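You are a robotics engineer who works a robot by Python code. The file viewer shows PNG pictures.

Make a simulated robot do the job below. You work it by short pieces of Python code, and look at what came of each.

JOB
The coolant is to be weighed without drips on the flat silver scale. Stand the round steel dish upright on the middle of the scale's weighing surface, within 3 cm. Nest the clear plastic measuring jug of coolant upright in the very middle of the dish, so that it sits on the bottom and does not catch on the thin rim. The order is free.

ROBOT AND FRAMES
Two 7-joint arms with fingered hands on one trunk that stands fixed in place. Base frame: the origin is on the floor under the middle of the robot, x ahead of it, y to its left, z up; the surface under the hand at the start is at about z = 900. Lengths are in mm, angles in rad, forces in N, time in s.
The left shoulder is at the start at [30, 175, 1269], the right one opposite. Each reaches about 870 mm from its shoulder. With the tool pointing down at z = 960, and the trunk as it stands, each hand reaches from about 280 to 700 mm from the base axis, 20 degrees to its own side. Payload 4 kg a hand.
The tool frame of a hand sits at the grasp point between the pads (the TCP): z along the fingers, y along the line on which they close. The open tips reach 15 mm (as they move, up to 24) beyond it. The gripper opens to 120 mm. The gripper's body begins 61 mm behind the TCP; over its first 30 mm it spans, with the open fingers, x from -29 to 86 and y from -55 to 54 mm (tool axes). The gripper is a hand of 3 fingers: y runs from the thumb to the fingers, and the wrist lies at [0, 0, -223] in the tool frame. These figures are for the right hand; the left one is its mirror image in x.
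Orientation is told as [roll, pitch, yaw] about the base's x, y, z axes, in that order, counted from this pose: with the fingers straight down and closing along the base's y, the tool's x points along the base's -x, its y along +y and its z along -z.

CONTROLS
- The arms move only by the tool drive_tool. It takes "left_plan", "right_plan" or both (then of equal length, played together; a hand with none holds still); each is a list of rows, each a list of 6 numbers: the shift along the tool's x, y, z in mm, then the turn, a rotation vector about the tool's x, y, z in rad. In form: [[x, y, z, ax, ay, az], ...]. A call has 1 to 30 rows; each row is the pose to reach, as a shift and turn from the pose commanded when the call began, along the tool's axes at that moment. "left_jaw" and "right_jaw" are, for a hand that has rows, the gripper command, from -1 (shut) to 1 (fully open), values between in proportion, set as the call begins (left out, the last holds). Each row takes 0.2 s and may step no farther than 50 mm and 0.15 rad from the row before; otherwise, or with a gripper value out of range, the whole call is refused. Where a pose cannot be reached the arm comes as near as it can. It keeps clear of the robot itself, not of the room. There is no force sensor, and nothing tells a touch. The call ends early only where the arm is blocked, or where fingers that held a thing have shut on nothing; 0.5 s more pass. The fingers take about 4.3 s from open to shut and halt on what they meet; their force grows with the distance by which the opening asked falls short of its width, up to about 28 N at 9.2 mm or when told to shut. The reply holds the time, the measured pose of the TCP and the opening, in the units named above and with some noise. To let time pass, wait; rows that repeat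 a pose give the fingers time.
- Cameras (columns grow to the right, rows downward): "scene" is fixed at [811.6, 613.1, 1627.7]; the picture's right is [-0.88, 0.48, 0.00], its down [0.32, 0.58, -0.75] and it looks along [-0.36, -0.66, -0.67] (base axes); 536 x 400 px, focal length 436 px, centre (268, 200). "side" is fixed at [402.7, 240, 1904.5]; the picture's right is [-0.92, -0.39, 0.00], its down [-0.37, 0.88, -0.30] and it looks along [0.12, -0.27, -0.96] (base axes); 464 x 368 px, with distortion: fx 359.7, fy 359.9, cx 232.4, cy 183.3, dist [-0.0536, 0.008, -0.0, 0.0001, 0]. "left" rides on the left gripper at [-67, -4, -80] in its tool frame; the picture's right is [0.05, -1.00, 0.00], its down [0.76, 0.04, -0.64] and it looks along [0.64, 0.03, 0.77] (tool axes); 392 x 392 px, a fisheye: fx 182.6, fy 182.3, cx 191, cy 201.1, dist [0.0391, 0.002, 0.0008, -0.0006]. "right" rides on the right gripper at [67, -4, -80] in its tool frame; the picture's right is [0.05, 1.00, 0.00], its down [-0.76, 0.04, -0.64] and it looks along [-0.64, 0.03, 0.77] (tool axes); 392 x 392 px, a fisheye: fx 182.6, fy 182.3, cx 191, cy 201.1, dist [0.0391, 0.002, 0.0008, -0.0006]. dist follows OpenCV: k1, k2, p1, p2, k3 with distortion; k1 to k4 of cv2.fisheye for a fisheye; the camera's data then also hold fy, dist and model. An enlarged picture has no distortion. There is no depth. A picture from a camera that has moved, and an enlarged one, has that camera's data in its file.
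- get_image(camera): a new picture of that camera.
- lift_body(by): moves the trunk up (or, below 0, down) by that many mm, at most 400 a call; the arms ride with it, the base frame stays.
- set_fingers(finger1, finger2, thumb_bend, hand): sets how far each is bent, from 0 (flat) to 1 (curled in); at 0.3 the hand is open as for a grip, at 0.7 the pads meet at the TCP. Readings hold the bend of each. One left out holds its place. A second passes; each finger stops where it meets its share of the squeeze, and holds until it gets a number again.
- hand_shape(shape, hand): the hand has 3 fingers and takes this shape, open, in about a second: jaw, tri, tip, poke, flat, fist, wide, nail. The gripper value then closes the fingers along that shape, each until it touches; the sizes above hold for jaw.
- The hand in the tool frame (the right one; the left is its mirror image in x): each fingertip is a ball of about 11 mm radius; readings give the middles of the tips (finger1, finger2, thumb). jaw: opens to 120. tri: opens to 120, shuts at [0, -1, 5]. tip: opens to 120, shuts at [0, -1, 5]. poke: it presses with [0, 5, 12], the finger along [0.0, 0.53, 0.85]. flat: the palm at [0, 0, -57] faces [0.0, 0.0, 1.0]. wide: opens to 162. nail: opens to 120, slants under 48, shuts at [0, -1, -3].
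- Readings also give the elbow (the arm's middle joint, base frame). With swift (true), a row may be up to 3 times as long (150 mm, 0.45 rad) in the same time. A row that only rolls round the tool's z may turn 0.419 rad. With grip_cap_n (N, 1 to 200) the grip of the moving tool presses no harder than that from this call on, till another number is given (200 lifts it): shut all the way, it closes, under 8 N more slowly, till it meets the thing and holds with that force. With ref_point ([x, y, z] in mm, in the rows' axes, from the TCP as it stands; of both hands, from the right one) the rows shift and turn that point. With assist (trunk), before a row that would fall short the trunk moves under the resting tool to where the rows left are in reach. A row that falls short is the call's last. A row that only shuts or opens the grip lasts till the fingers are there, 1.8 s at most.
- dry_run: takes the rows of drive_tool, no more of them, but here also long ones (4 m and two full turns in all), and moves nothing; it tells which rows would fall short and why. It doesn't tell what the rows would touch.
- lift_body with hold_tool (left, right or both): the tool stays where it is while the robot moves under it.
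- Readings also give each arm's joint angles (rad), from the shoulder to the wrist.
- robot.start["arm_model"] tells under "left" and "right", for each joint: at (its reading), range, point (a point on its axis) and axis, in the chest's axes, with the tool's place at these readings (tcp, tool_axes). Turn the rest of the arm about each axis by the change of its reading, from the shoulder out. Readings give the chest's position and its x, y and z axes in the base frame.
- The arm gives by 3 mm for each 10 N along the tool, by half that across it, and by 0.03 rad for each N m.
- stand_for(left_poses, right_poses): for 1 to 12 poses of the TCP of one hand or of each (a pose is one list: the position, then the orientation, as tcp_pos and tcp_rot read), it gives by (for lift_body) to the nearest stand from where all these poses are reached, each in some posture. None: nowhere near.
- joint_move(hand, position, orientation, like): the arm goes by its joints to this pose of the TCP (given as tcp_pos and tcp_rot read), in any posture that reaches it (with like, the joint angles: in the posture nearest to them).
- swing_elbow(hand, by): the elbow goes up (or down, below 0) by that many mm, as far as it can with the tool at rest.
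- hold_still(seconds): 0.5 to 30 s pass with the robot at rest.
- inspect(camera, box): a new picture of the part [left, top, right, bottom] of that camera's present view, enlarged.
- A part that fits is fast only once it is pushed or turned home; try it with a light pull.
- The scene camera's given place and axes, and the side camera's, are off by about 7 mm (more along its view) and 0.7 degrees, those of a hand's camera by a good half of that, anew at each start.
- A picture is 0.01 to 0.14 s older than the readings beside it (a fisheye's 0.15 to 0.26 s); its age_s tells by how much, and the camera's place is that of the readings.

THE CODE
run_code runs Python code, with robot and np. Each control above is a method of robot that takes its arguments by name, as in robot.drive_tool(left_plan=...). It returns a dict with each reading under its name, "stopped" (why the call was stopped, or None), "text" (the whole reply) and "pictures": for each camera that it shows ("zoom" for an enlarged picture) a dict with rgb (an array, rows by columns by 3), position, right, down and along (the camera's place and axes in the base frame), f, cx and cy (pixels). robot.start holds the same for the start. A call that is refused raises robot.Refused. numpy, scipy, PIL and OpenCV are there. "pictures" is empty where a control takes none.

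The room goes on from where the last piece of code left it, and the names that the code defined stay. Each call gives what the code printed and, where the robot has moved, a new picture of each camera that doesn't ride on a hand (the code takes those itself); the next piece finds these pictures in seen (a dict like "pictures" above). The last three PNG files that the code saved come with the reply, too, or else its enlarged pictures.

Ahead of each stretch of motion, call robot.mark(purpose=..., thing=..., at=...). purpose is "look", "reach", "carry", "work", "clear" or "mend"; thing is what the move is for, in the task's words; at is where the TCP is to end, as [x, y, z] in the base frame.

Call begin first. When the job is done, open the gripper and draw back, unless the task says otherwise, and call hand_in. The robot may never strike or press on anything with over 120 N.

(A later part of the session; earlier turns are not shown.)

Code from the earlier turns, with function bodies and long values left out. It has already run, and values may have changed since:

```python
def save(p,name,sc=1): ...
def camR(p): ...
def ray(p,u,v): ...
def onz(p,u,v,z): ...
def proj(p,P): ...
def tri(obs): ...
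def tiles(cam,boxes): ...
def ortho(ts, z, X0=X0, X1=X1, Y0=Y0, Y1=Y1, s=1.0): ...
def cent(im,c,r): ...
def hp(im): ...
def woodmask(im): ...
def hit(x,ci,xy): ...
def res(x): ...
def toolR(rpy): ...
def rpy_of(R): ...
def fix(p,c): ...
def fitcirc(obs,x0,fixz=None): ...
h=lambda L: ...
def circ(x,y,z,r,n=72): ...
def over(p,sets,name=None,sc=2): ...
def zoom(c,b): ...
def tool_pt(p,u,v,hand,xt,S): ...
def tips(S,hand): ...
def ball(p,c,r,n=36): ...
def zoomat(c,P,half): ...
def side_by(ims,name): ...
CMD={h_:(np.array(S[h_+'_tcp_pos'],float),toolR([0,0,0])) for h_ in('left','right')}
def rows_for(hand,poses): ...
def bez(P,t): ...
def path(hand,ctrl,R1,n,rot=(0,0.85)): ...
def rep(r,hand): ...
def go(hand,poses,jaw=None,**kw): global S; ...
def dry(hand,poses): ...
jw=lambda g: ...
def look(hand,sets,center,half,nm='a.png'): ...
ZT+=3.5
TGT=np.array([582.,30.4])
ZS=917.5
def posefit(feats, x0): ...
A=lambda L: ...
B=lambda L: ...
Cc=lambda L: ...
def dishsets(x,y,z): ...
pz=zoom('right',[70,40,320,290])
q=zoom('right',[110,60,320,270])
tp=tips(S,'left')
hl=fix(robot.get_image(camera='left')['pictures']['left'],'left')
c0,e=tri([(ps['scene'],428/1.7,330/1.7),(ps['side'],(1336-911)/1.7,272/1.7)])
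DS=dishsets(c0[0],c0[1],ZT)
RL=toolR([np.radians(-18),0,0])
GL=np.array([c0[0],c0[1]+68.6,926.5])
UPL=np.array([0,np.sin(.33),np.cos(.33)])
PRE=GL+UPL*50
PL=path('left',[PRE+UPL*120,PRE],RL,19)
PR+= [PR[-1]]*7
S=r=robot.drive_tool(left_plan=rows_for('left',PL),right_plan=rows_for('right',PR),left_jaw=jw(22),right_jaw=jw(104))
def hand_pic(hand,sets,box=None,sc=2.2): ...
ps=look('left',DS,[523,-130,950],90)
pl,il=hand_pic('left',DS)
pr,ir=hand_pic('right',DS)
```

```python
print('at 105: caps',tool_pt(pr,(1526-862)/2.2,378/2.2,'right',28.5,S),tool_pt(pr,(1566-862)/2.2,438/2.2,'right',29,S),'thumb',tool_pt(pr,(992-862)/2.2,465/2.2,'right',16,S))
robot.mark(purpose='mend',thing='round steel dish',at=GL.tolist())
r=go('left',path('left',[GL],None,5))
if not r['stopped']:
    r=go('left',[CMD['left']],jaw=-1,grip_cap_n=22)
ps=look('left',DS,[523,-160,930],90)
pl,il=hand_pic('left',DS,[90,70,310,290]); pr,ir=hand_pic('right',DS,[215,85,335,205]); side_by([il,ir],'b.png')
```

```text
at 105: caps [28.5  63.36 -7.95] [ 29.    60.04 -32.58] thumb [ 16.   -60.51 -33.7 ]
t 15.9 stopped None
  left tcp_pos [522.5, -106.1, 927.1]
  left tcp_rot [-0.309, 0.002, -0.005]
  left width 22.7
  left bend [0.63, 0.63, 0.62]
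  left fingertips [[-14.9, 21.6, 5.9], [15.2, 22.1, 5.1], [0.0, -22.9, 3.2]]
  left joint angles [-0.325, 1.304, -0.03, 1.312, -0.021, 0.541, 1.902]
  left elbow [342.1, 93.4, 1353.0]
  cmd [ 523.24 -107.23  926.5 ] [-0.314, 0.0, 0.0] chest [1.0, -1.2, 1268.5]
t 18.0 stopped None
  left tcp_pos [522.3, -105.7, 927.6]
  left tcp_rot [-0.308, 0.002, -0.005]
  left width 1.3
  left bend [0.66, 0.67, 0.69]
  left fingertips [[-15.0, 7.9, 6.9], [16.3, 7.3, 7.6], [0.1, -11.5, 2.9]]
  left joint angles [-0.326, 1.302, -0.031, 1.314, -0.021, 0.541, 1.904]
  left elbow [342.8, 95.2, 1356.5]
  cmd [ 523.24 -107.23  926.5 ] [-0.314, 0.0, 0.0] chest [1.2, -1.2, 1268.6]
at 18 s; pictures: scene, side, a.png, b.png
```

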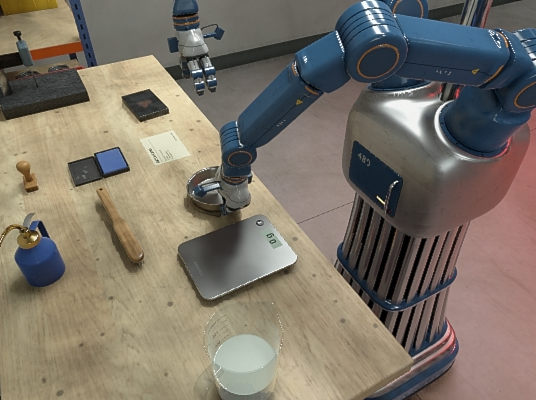

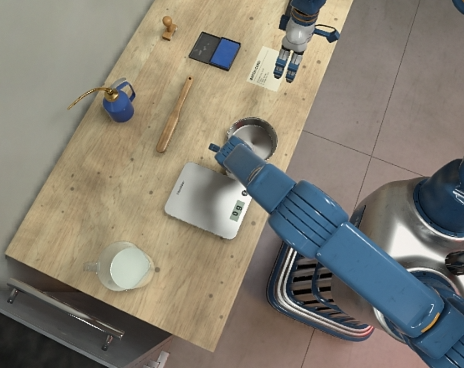

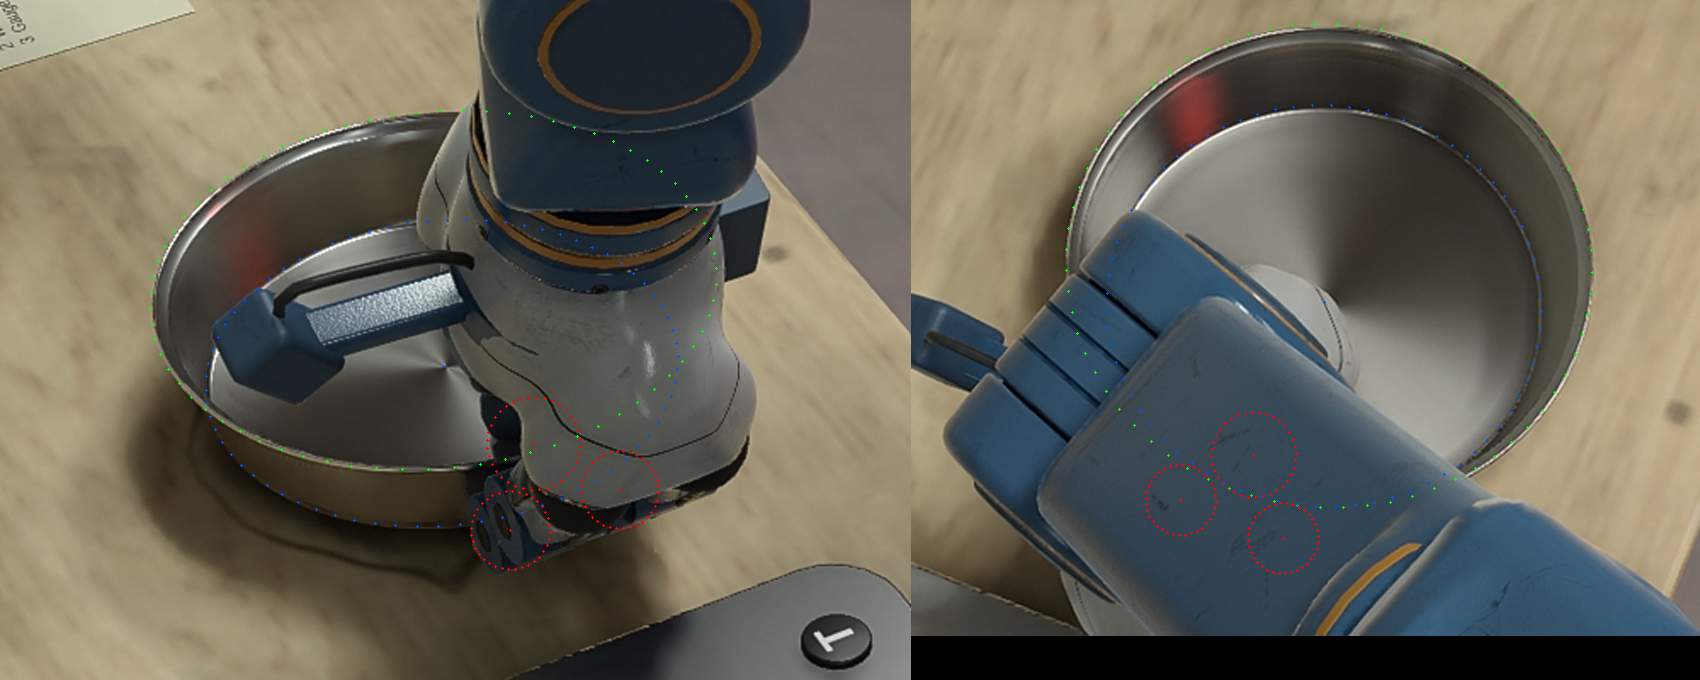

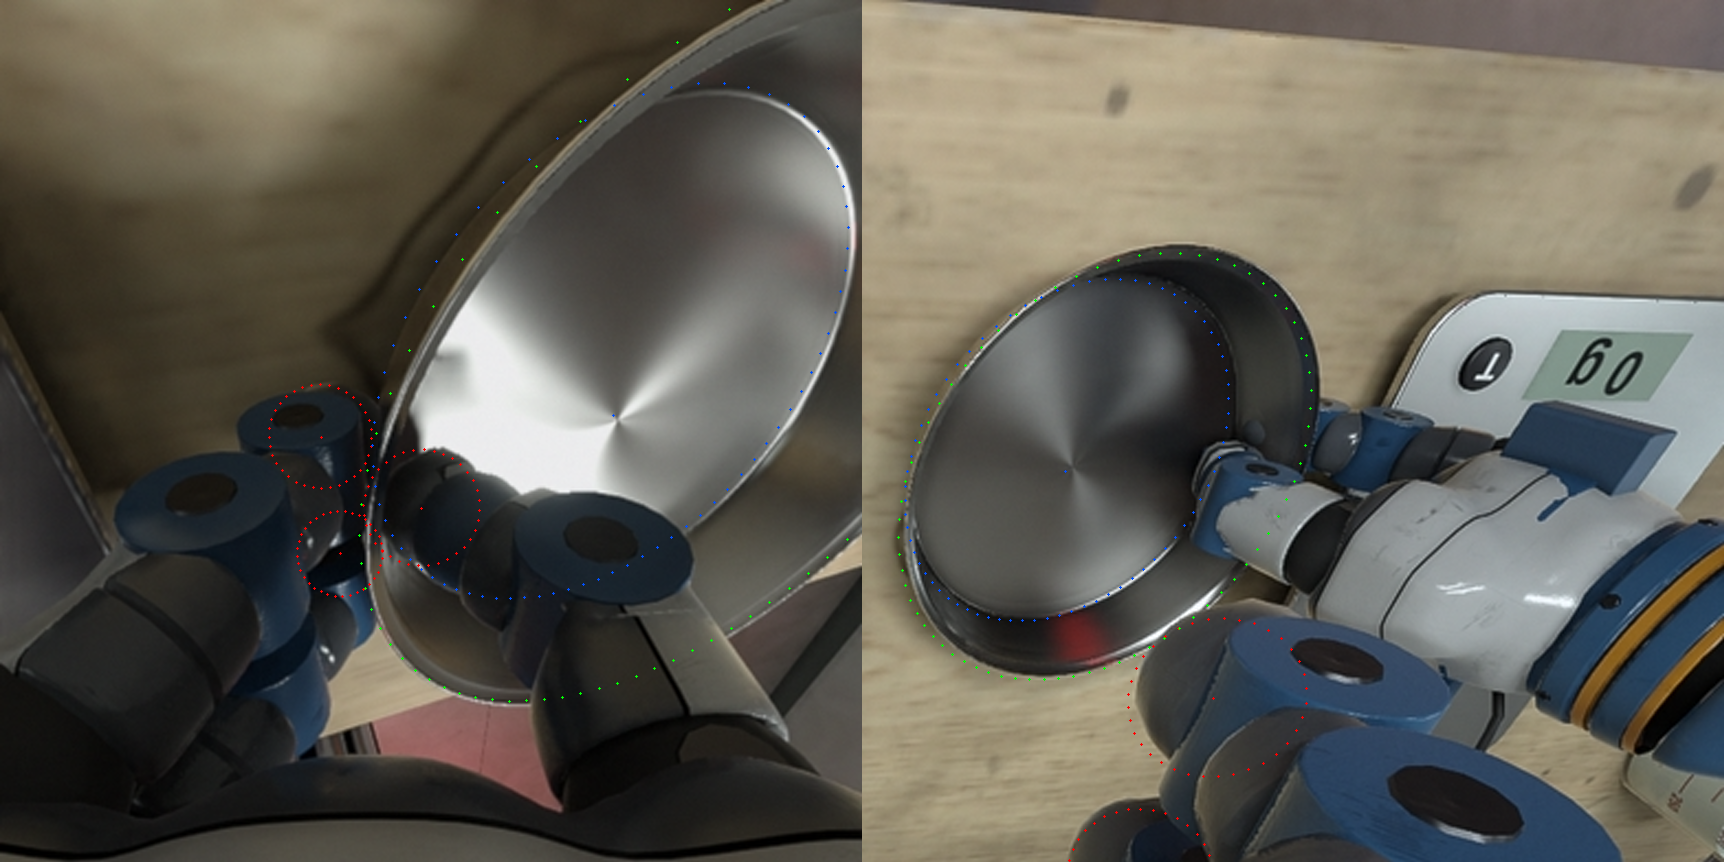

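```python
PLD=np.r_[TGT+[0,69],GL[2]+ZS-ZT]
robot.mark(purpose='carry',thing='round steel dish',at=PLD.tolist())
S0=S
r=go('left',path('left',[GL+[0,0,30],GL+[1,5,42]],None,6))
d=np.array(S['left_tcp_pos'])-S0['left_tcp_pos']
DS2=[x+d for x in DS]
ps=look('left',DS2,[523,-160,960],90)
pl,il=hand_pic('left',DS2,[90,50,330,290]); pr,ir=hand_pic('right',DS2,[215,85,335,205]); side_by([il,ir],'b.png')
```

```text
t 20.1 stopped None
  left tcp_pos [525.0, -100.0, 969.4]
  left tcp_rot [-0.309, -0.002, -0.002]
  left width 0.0
  left bend [0.66, 0.66, 0.69]
  left fingertips [[-14.4, 7.1, 5.7], [16.3, 7.3, 7.6], [-0.2, -13.6, 2.6]]
  left joint angles [-0.344, 1.204, -0.033, 1.365, -0.01, 0.585, 1.908]
  left elbow [333.4, 106.4, 1386.0]
  cmd [ 524.24 -102.23  968.5 ] [-0.314, 0.0, 0.0] chest [1.2, -1.0, 1268.6]
at 20 s; pictures: scene, side, a.png, b.png
```

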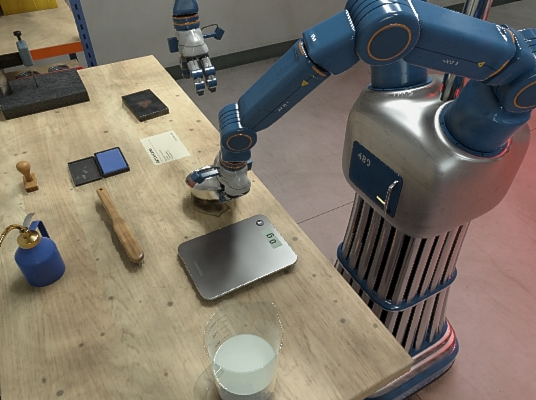

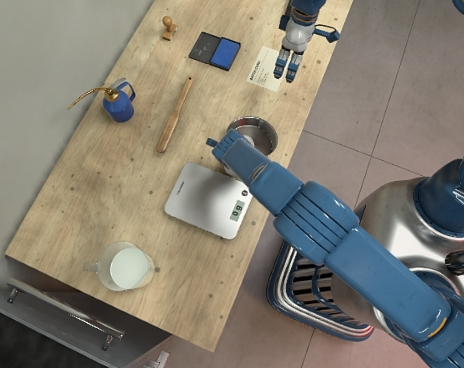

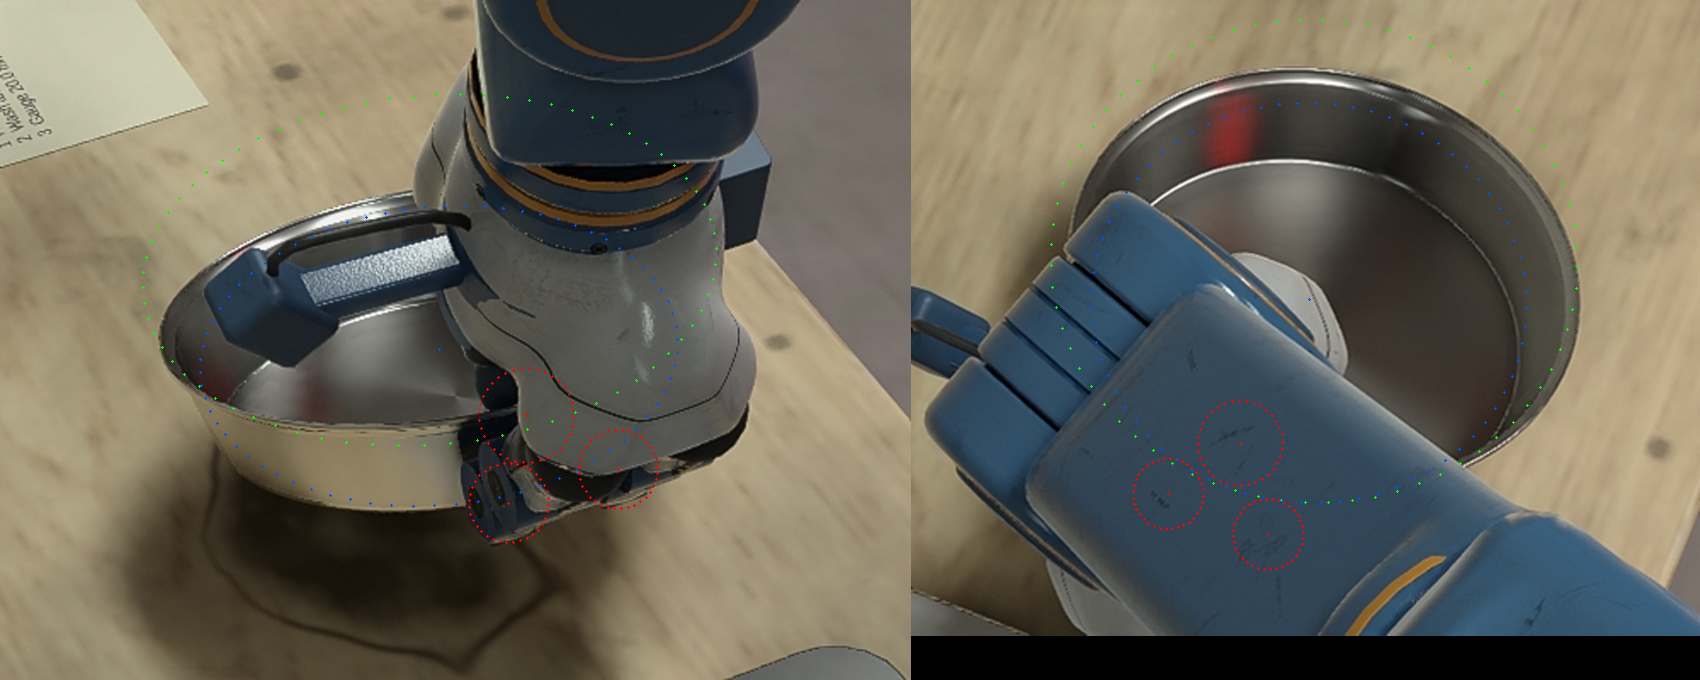

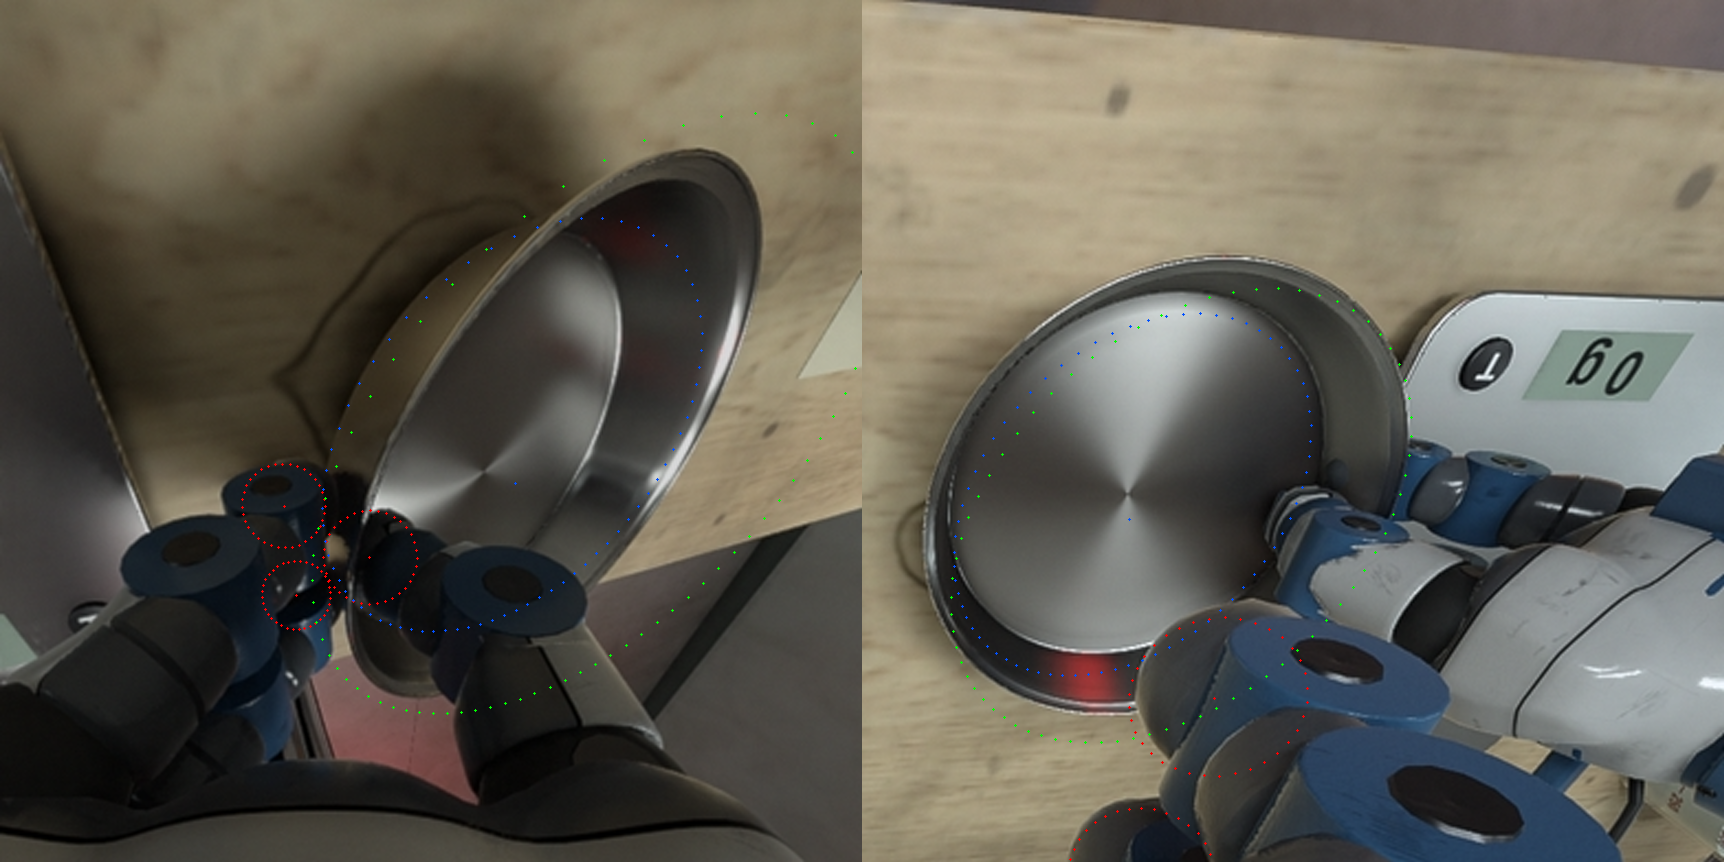

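```python
import time
Dd=lambda L:[(u/2.2,v/2.2) for u,v in L]; Ee=lambda L:[((u-862)/2.2,v/2.2) for u,v in L]
print(posefit([(pl,11.6,0,Dd([(486,472)])),(pr,11.6,0,Ee([(1128,494)])),
 (ps['scene'],41.6,75,A([(159,340),(400,192),(300,220),(400,427),(220,403)])),
 (ps['side'],41.6,75,B([(1580,300),(1300,68),(1150,104),(1500,155)])),
 (pl,41.6,75,Dd([(700,148),(763,240),(700,437)]))],[525,-165,925,.2,0]))
time.sleep(2)
r=robot.get_image(camera='left'); print(r['text'][:400])
pl2,il2=hand_pic('left',DS2,[90,50,330,290]); side_by([il,il2],'b.png')
```

```text
(array([ 524.71, -162.96,  928.3 ]), array([13.7 , -2.14]), np.float64(4.803242531514485))
taken
at 20 s; pictures: b.png
```

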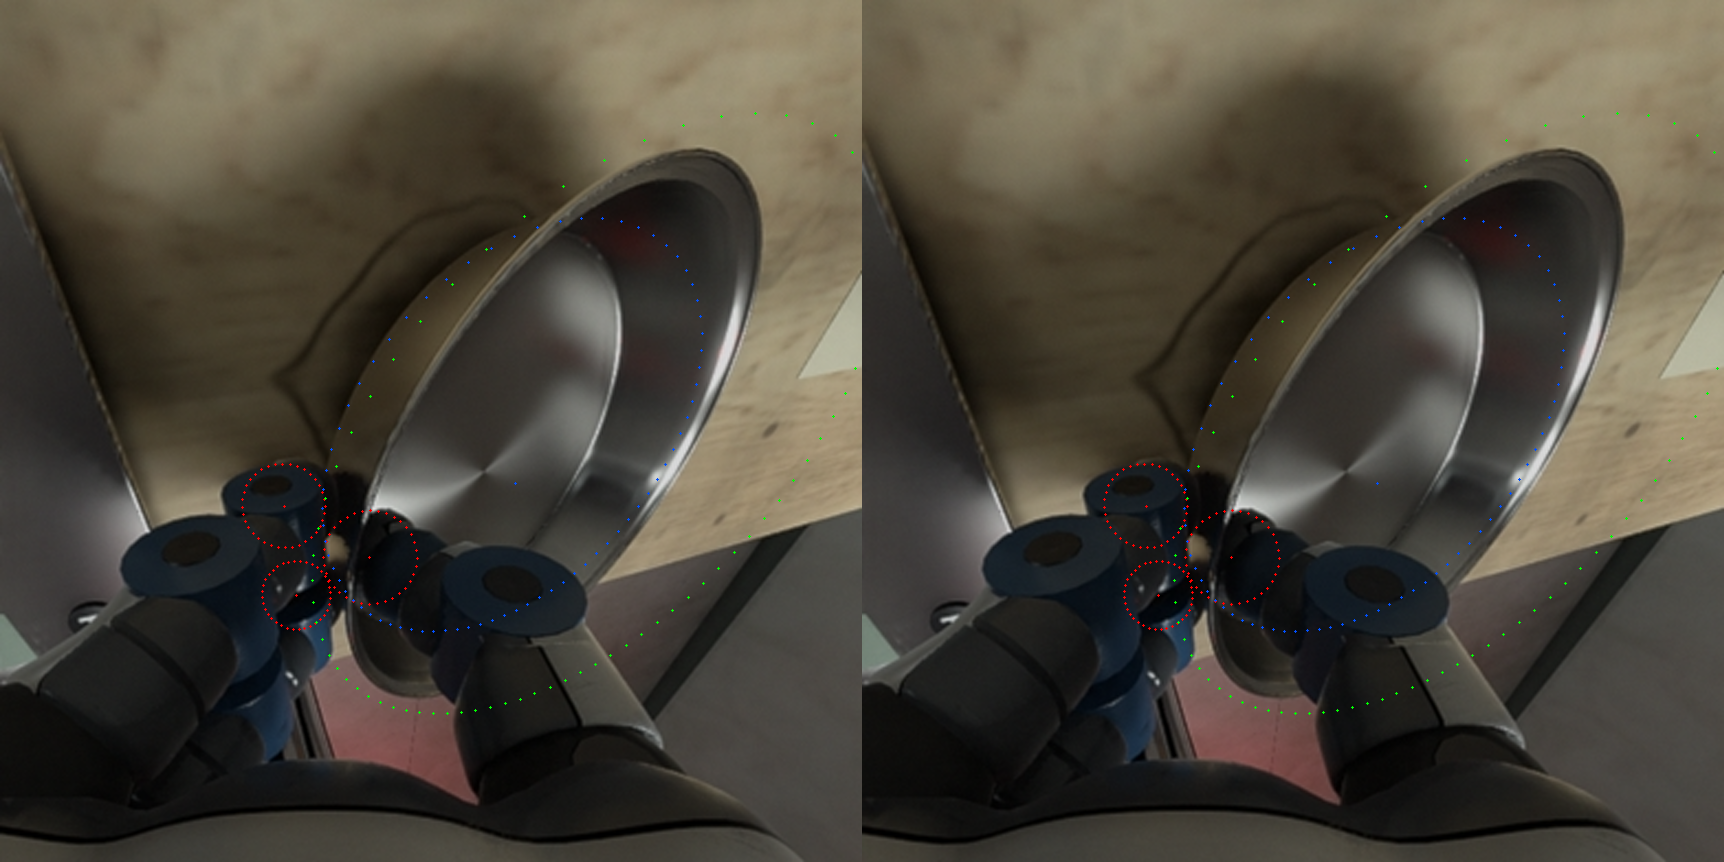

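```python
PLD=np.array([582.,30.4+68.5,GL[2]+ZS-ZT+0.3])
robot.mark(purpose='carry',thing='round steel dish',at=PLD.tolist())
p0=CMD['left'][0]
P=path('left',[p0+[8,0,45],p0+[50,30,35],PLD+[0,-15,60],PLD+[0,-15,70],PLD+[0,-10,35],PLD],None,24)
print(np.array([p for p,_ in P]))
assert all(p[2]>988 for p,_ in P if -60<p[1]<65)
r=go('left',P)
DS=dishsets(*TGT,ZS)
ps=look('left',DS,[565,25,935],110)
pl,il=hand_pic('left',DS); pr,ir=hand_pic('right',DS,[280,100,380,200]); side_by([il,ir],'b.png')
```

```text
[[ 524.48 -102.22  969.81]
 [ 525.38 -102.04  973.55]
 [ 527.38 -101.13  979.26]
 [ 531.04  -98.27  985.96]
 [ 536.19  -92.24  992.01]
 [ 541.89  -83.19  996.46]
 [ 547.5   -71.89  999.53]
 [ 552.77  -58.96 1001.61]
 [ 557.65  -44.8  1003.02]
 [ 562.11  -29.74 1003.92]
 [ 566.14  -14.07 1004.42]
 [ 569.75    1.94 1004.52]
 [ 572.92   18.05 1004.2 ]
 [ 575.65   33.98 1003.32]
 [ 577.95   49.44 1001.6 ]
 [ 579.78   64.02  998.45]
 [ 581.07   76.82  992.71]
 [ 581.74   85.9   983.58]
 [ 581.94   90.89  973.13]
 [ 581.99   93.83  963.55]
 [ 582.     95.94  955.64]
 [ 582.     97.51  949.71]
 [ 582.     98.54  946.01]
 [ 582.     98.9   944.72]]
t 25.3 stopped None
  left tcp_pos [579.7, 99.3, 945.5]
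  left tcp_rot [-0.316, 0.002, -0.004]
  left width 0.0
  left bend [0.66, 0.66, 0.71]
  left fingertips [[-15.3, 7.1, 7.0], [15.2, 6.2, 7.1], [0.0, -12.4, 2.8]]
  left joint angles [0.04, 1.162, -0.031, 1.253, -0.009, 0.726, 1.522]
  left elbow [349.5, 221.0, 1356.2]
  cmd [582.    98.9  944.72] [-0.314, 0.0, 0.0] chest [1.2, -0.9, 1268.6]
at 25 s; pictures: scene, side, a.png, b.png
```

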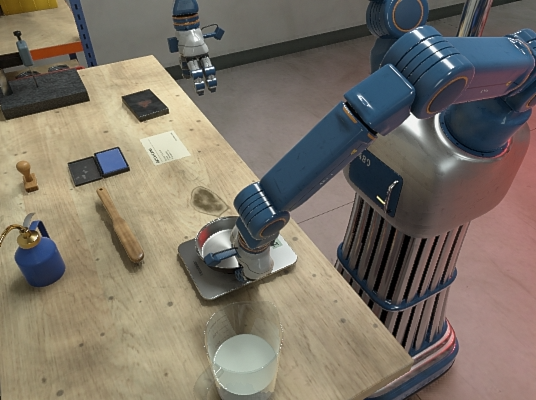

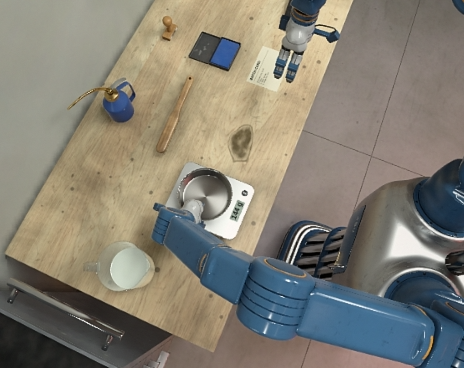

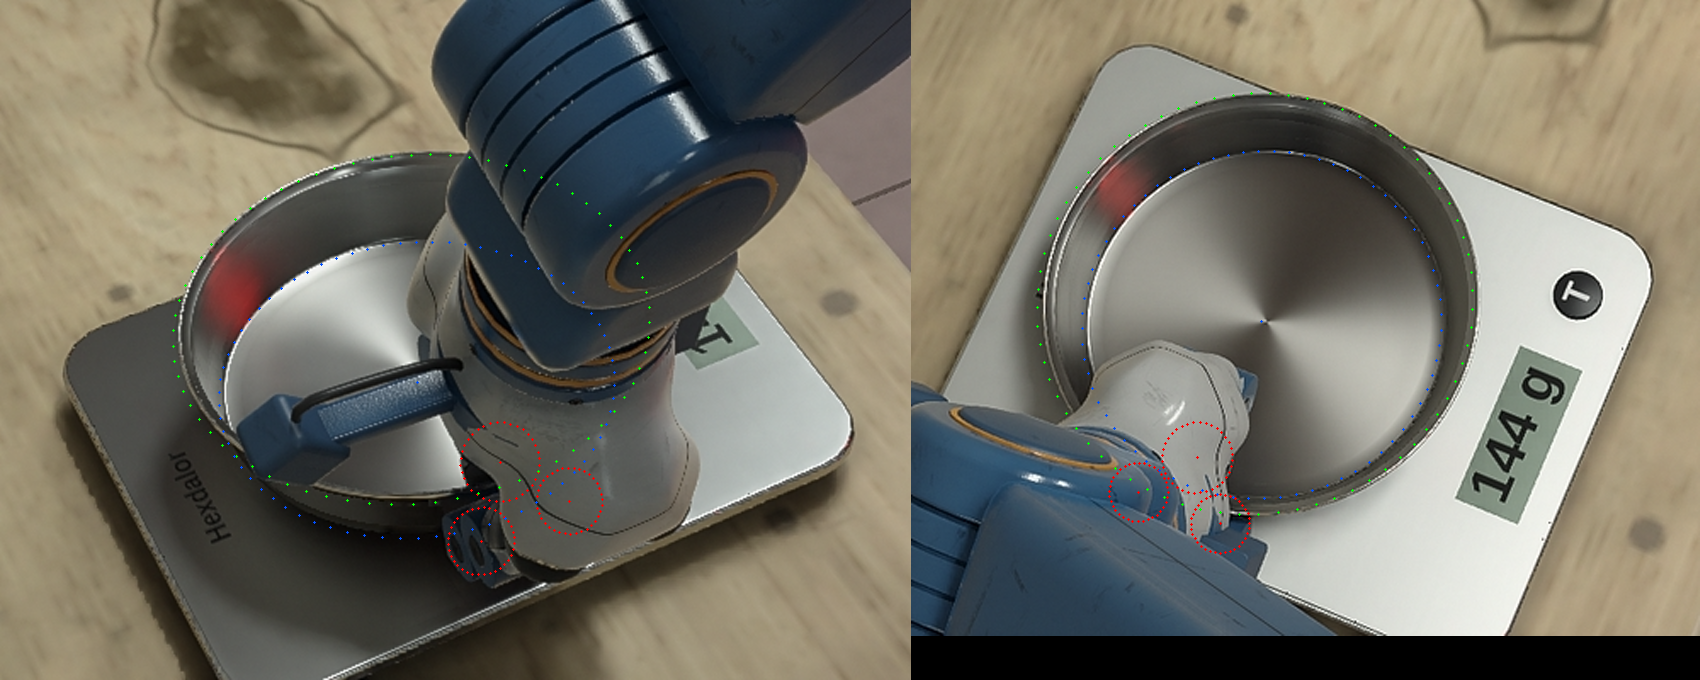

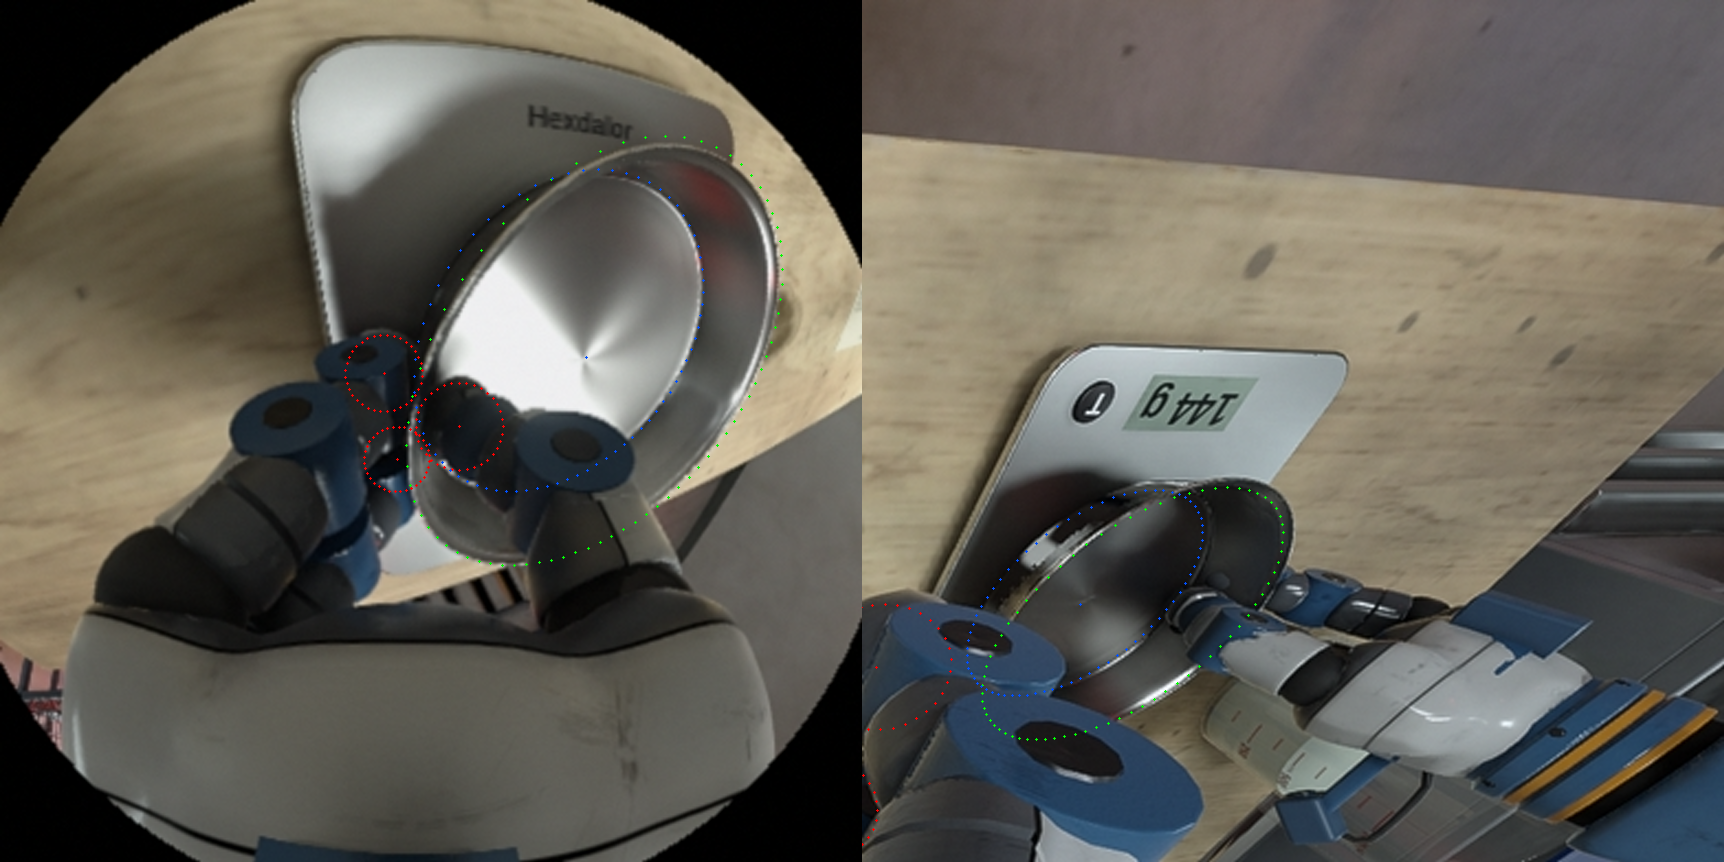

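```python
JC=np.array([676.2,286.3]); HG=80
psi=np.radians(-12); RJ=toolR([0,np.radians(-85),psi]); fw=np.array([np.cos(psi),np.sin(psi),0])
GJ=np.r_[JC,ZT+HG]-fw*8; PREJ=GJ-RJ[:,2]*85
print(RJ,GJ,PREJ)
p0=CMD['left'][0]
P=path('left',[p0+UPL*110,p0+[-10,30,110],PREJ+[-110,-60,70],PREJ-RJ[:,2]*70,PREJ],RJ,26,rot=(.18,.88))
def boxpts(a,b,n=6): return np.stack(np.meshgrid(*[np.linspace(x,y,n) for x,y in zip(a,b)]),-1).reshape(-1,3)
HP=np.vstack([boxpts([-30,45,-40],[30,82,15]),boxpts([-14,-84,-40],[14,-45,15]),boxpts([-32,-55,-110],[45,55,-57]),boxpts([-90,-22,-110],[-32,15,-70]),boxpts([-50,-60,-275],[50,60,-130])])
for p,R in P:
    Q=p+HP@R.T; rj=np.hypot(*(Q[:,:2]-JC).T); 
    dj=np.hypot(np.maximum(rj-60,0),np.maximum(Q[:,2]-1045,0)).min(); dsp=np.linalg.norm(Q-[611,257,1043],axis=1).min()
    dd=np.hypot(np.maximum(np.hypot(*(Q[:,:2]-TGT).T)-75,0),np.maximum(Q[:,2]-959,0)).min()
    print(p,'jug %.0f spout %.0f dish %.0f minz %.0f'%(dj,dsp,dd,Q[:,2].min()))
PJ=np.r_[TGT,ZS+11.6+HG]-fw*5
dry('left',P+[(GJ,RJ),(GJ+[0,0,85],RJ),(PJ+[0,0,55],RJ),(PJ,RJ)])
```

```text
[[-0.09  0.21  0.97]
 [ 0.02  0.98 -0.21]
 [-1.    0.   -0.09]] [668.37 287.96 979.58] [585.55 305.57 986.99]
[582.    99.36 946.06] jug 40 spout 61 dish 0 minz 906
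[581.99 100.67 949.92] jug 40 spout 60 dish 0 minz 910
[581.94 102.77 956.1 ] jug 40 spout 60 dish 0 minz 916
[581.79 105.59 964.38] jug 42 spout 60 dish 5 minz 925
[581.4  109.12 974.53] jug 47 spout 63 dish 15 minz 935
[580.54 113.46 986.26] jug 46 spout 64 dish 27 minz 946
[578.78 118.92 999.12] jug 43 spout 56 dish 39 minz 958
[ 575.44  126.13 1012.32] jug 41 spout 43 dish 51 minz 970
[ 569.84  135.96 1024.32] jug 40 spout 34 dish 61 minz 980
[ 562.09  148.67 1033.27] jug 38 spout 31 dish 69 minz 988
[ 553.35  163.6  1038.44] jug 34 spout 29 dish 75 minz 992
[ 544.75  179.89 1040.35] jug 33 spout 30 dish 80 minz 993
[ 537.08  196.99 1039.72] jug 35 spout 33 dish 83 minz 992
[ 530.86  214.48 1037.11] jug 40 spout 40 dish 86 minz 990
[ 526.54  231.99 1032.86] jug 47 spout 49 dish 90 minz 987
[ 524.56  249.07 1027.29] jug 53 spout 59 dish 96 minz 984
[ 525.34  265.15 1020.68] jug 57 spout 70 dish 102 minz 979
[ 529.18  279.48 1013.44] jug 58 spout 79 dish 109 minz 974
[ 536.02  291.2  1006.19] jug 58 spout 72 dish 114 minz 969
[545.19 299.6  999.67] jug 55 spout 66 dish 117 minz 964
[555.43 304.57 994.5 ] jug 50 spout 61 dish 119 minz 957
[565.32 306.72 990.92] jug 44 spout 56 dish 119 minz 951
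[573.78 307.04 988.75] jug 37 spout 52 dish 118 minz 949
[580.18 306.5  987.61] jug 32 spout 49 dish 117 minz 948
[584.17 305.85 987.12] jug 29 spout 48 dish 116 minz 947
[585.55 305.57 986.99] jug 28 spout 47 dish 116 minz 947
every row is in reach
left fingertips at the last pose, as now bent (base frame): [[586.0, 38.0, 1025.0], [583.0, 38.0, 995.0], [577.0, 20.0, 1010.0]]
at 25 s; pictures: scene, side
```

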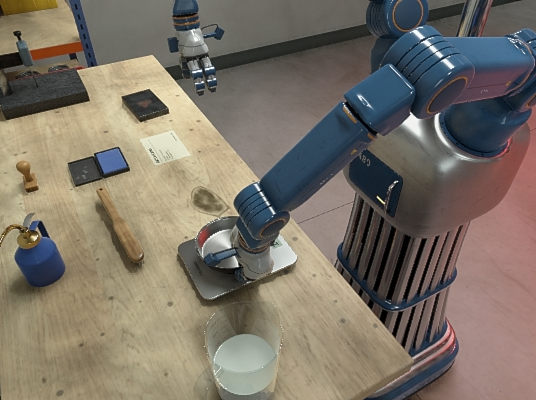

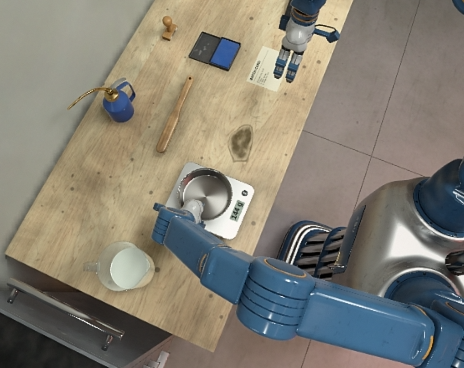

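```python
robot.mark(purpose='clear',thing='round steel dish',at=CMD['left'][0].tolist())
r=go('left',[CMD['left']],jaw=jw(18))
assert r['left_width']>12
robot.mark(purpose='reach',thing='measuring jug of coolant',at=GJ.tolist())
P=path('left',[p0+UPL*110,p0+[-20,30,110],PREJ+[-110,-60,70],PREJ-RJ[:,2]*70,PREJ],RJ,24,rot=(.16,.9))
r=go('left',P,jaw=1,grip_cap_n=200)
def jugsets(x,y,z): return [circ(x,y,z+144.5,59.7),circ(x,y,z+63,51.4),circ(x,y,z,49.3)]
JS=jugsets(*JC,ZT)
ps=look('left',JS,[640,286,980],110)
pl,il=hand_pic('left',JS,sc=2.4); pd=zoomat('side',np.r_[570,30,930.],115); side_by([il,over(pd,DS)],'b.png')
```

```text
t 26.8 stopped None
  left tcp_pos [580.5, 99.6, 946.3]
  left tcp_rot [-0.317, 0.0, -0.004]
  left width 19.8
  left bend [0.63, 0.64, 0.63]
  left fingertips [[-15.0, 19.5, 4.9], [14.8, 20.3, 4.7], [-0.4, -22.5, 3.4]]
  left joint angles [0.042, 1.162, -0.03, 1.251, -0.009, 0.728, 1.52]
  left elbow [349.5, 221.0, 1356.2]
  cmd [582.    98.9  944.72] [-0.314, 0.0, 0.0] chest [1.0, -0.9, 1268.6]
t 31.9 stopped None
  left tcp_pos [584.7, 306.1, 988.6]
  left tcp_rot [-0.041, -1.48, -0.171]
  left width 118.8
  left bend [0.3, 0.3, 0.27]
  left fingertips [[-15.3, 71.3, 5.0], [15.1, 70.3, 4.5], [0.3, -72.2, 2.6]]
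  left joint angles [0.885, 1.169, 0.29, 1.766, -0.976, -1.07, 1.257]
  left elbow [239.9, 435.9, 1280.9]
  cmd [585.55 305.57 986.99] [-0.0, -1.484, -0.209] chest [0.9, -0.9, 1268.4]
at 32 s; pictures: scene, side, a.png, b.png
```

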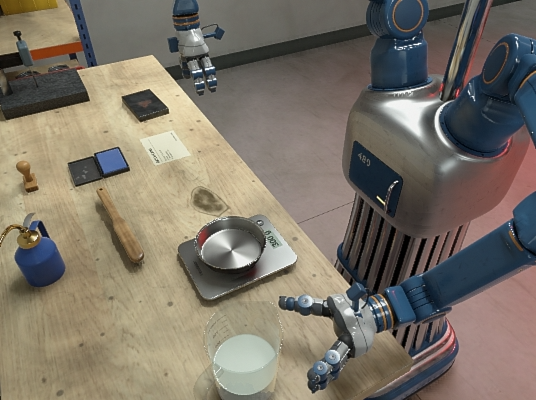

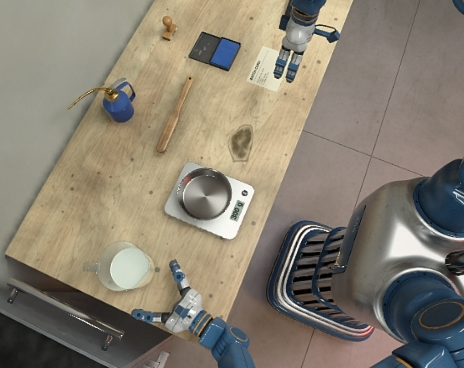

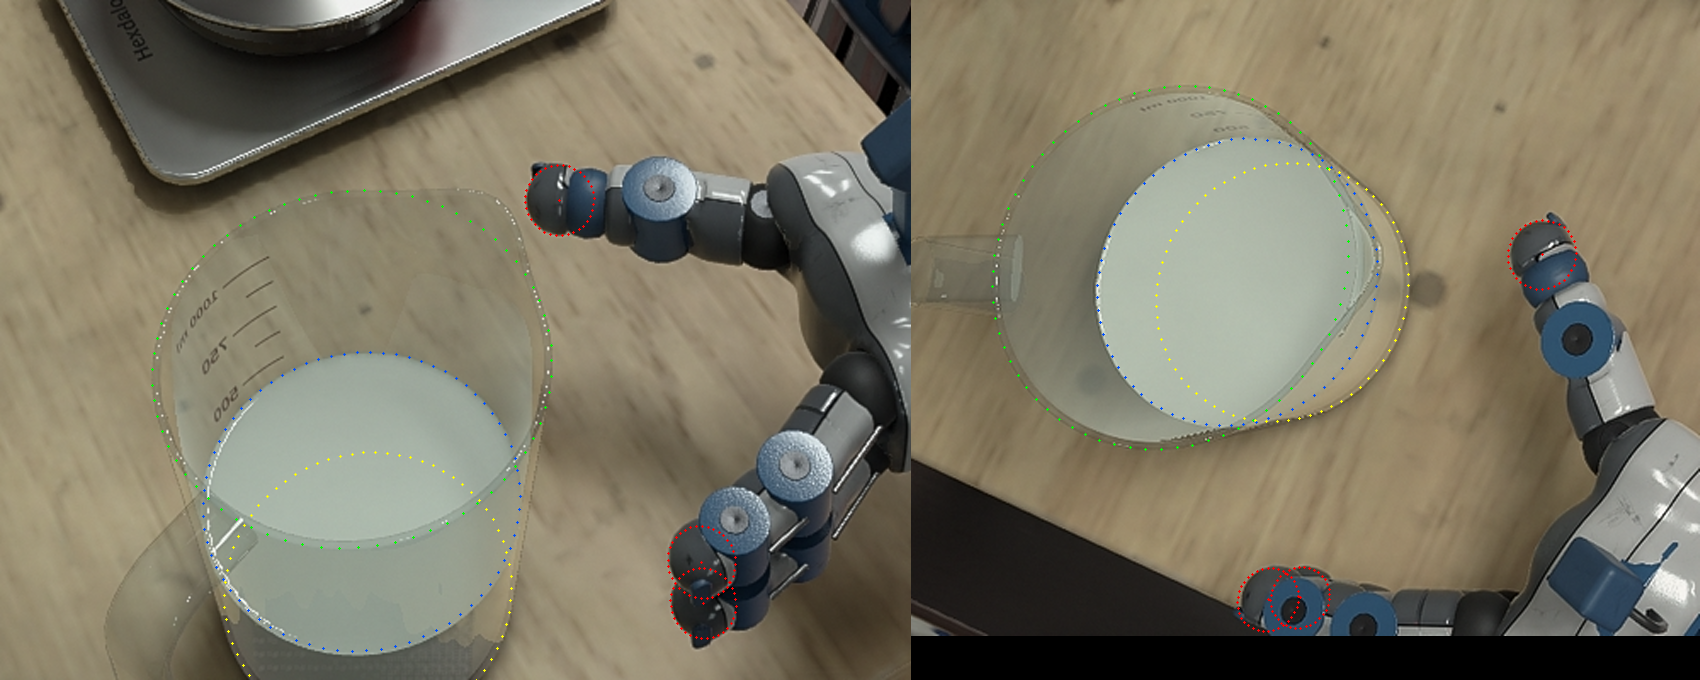

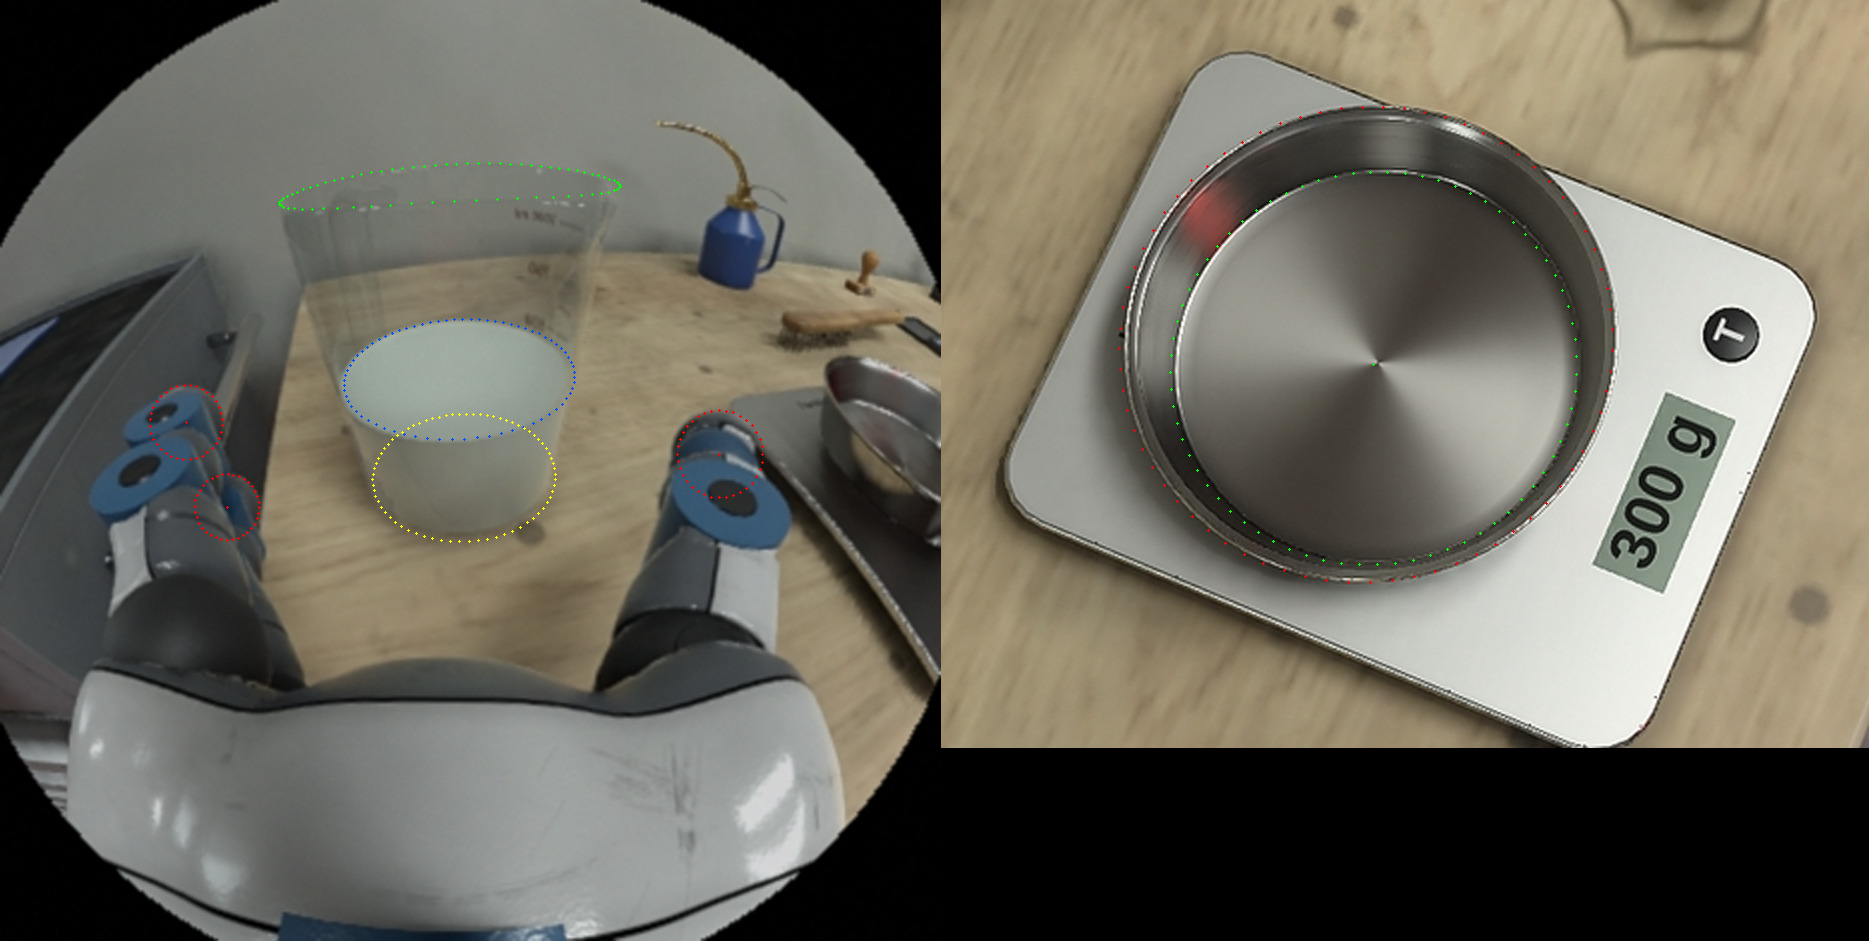

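```python
pa=zoomat('scene',np.r_[TGT,930.],60); pb=zoomat('side',np.r_[TGT,930.],80); ph=zoom('left',[105,55,275,235])
side_by([over(pa,[]),over(pb,[])],'c.png'); over(ph,[],'d.png')
robot.mark(purpose='reach',thing='measuring jug of coolant',at=GJ.tolist())
r=go('left',path('left',[GJ],None,7))
ps=look('left',JS,[660,286,980],110)
```

```text
t 33.7 stopped None
  left tcp_pos [666.9, 287.7, 981.8]
  left tcp_rot [-0.05, -1.48, -0.165]
  left width 118.7
  left bend [0.3, 0.3, 0.27]
  left fingertips [[-15.2, 71.1, 3.7], [15.1, 70.3, 4.5], [0.3, -72.2, 2.6]]
  left joint angles [0.752, 1.286, 0.333, 1.477, -0.934, -0.922, 1.337]
  left elbow [279.0, 401.2, 1250.7]
  cmd [668.37 287.96 979.58] [-0.0, -1.484, -0.209] chest [0.9, -0.8, 1268.4]
at 34 s; pictures: scene, side, c.png, d.png, a.png
```

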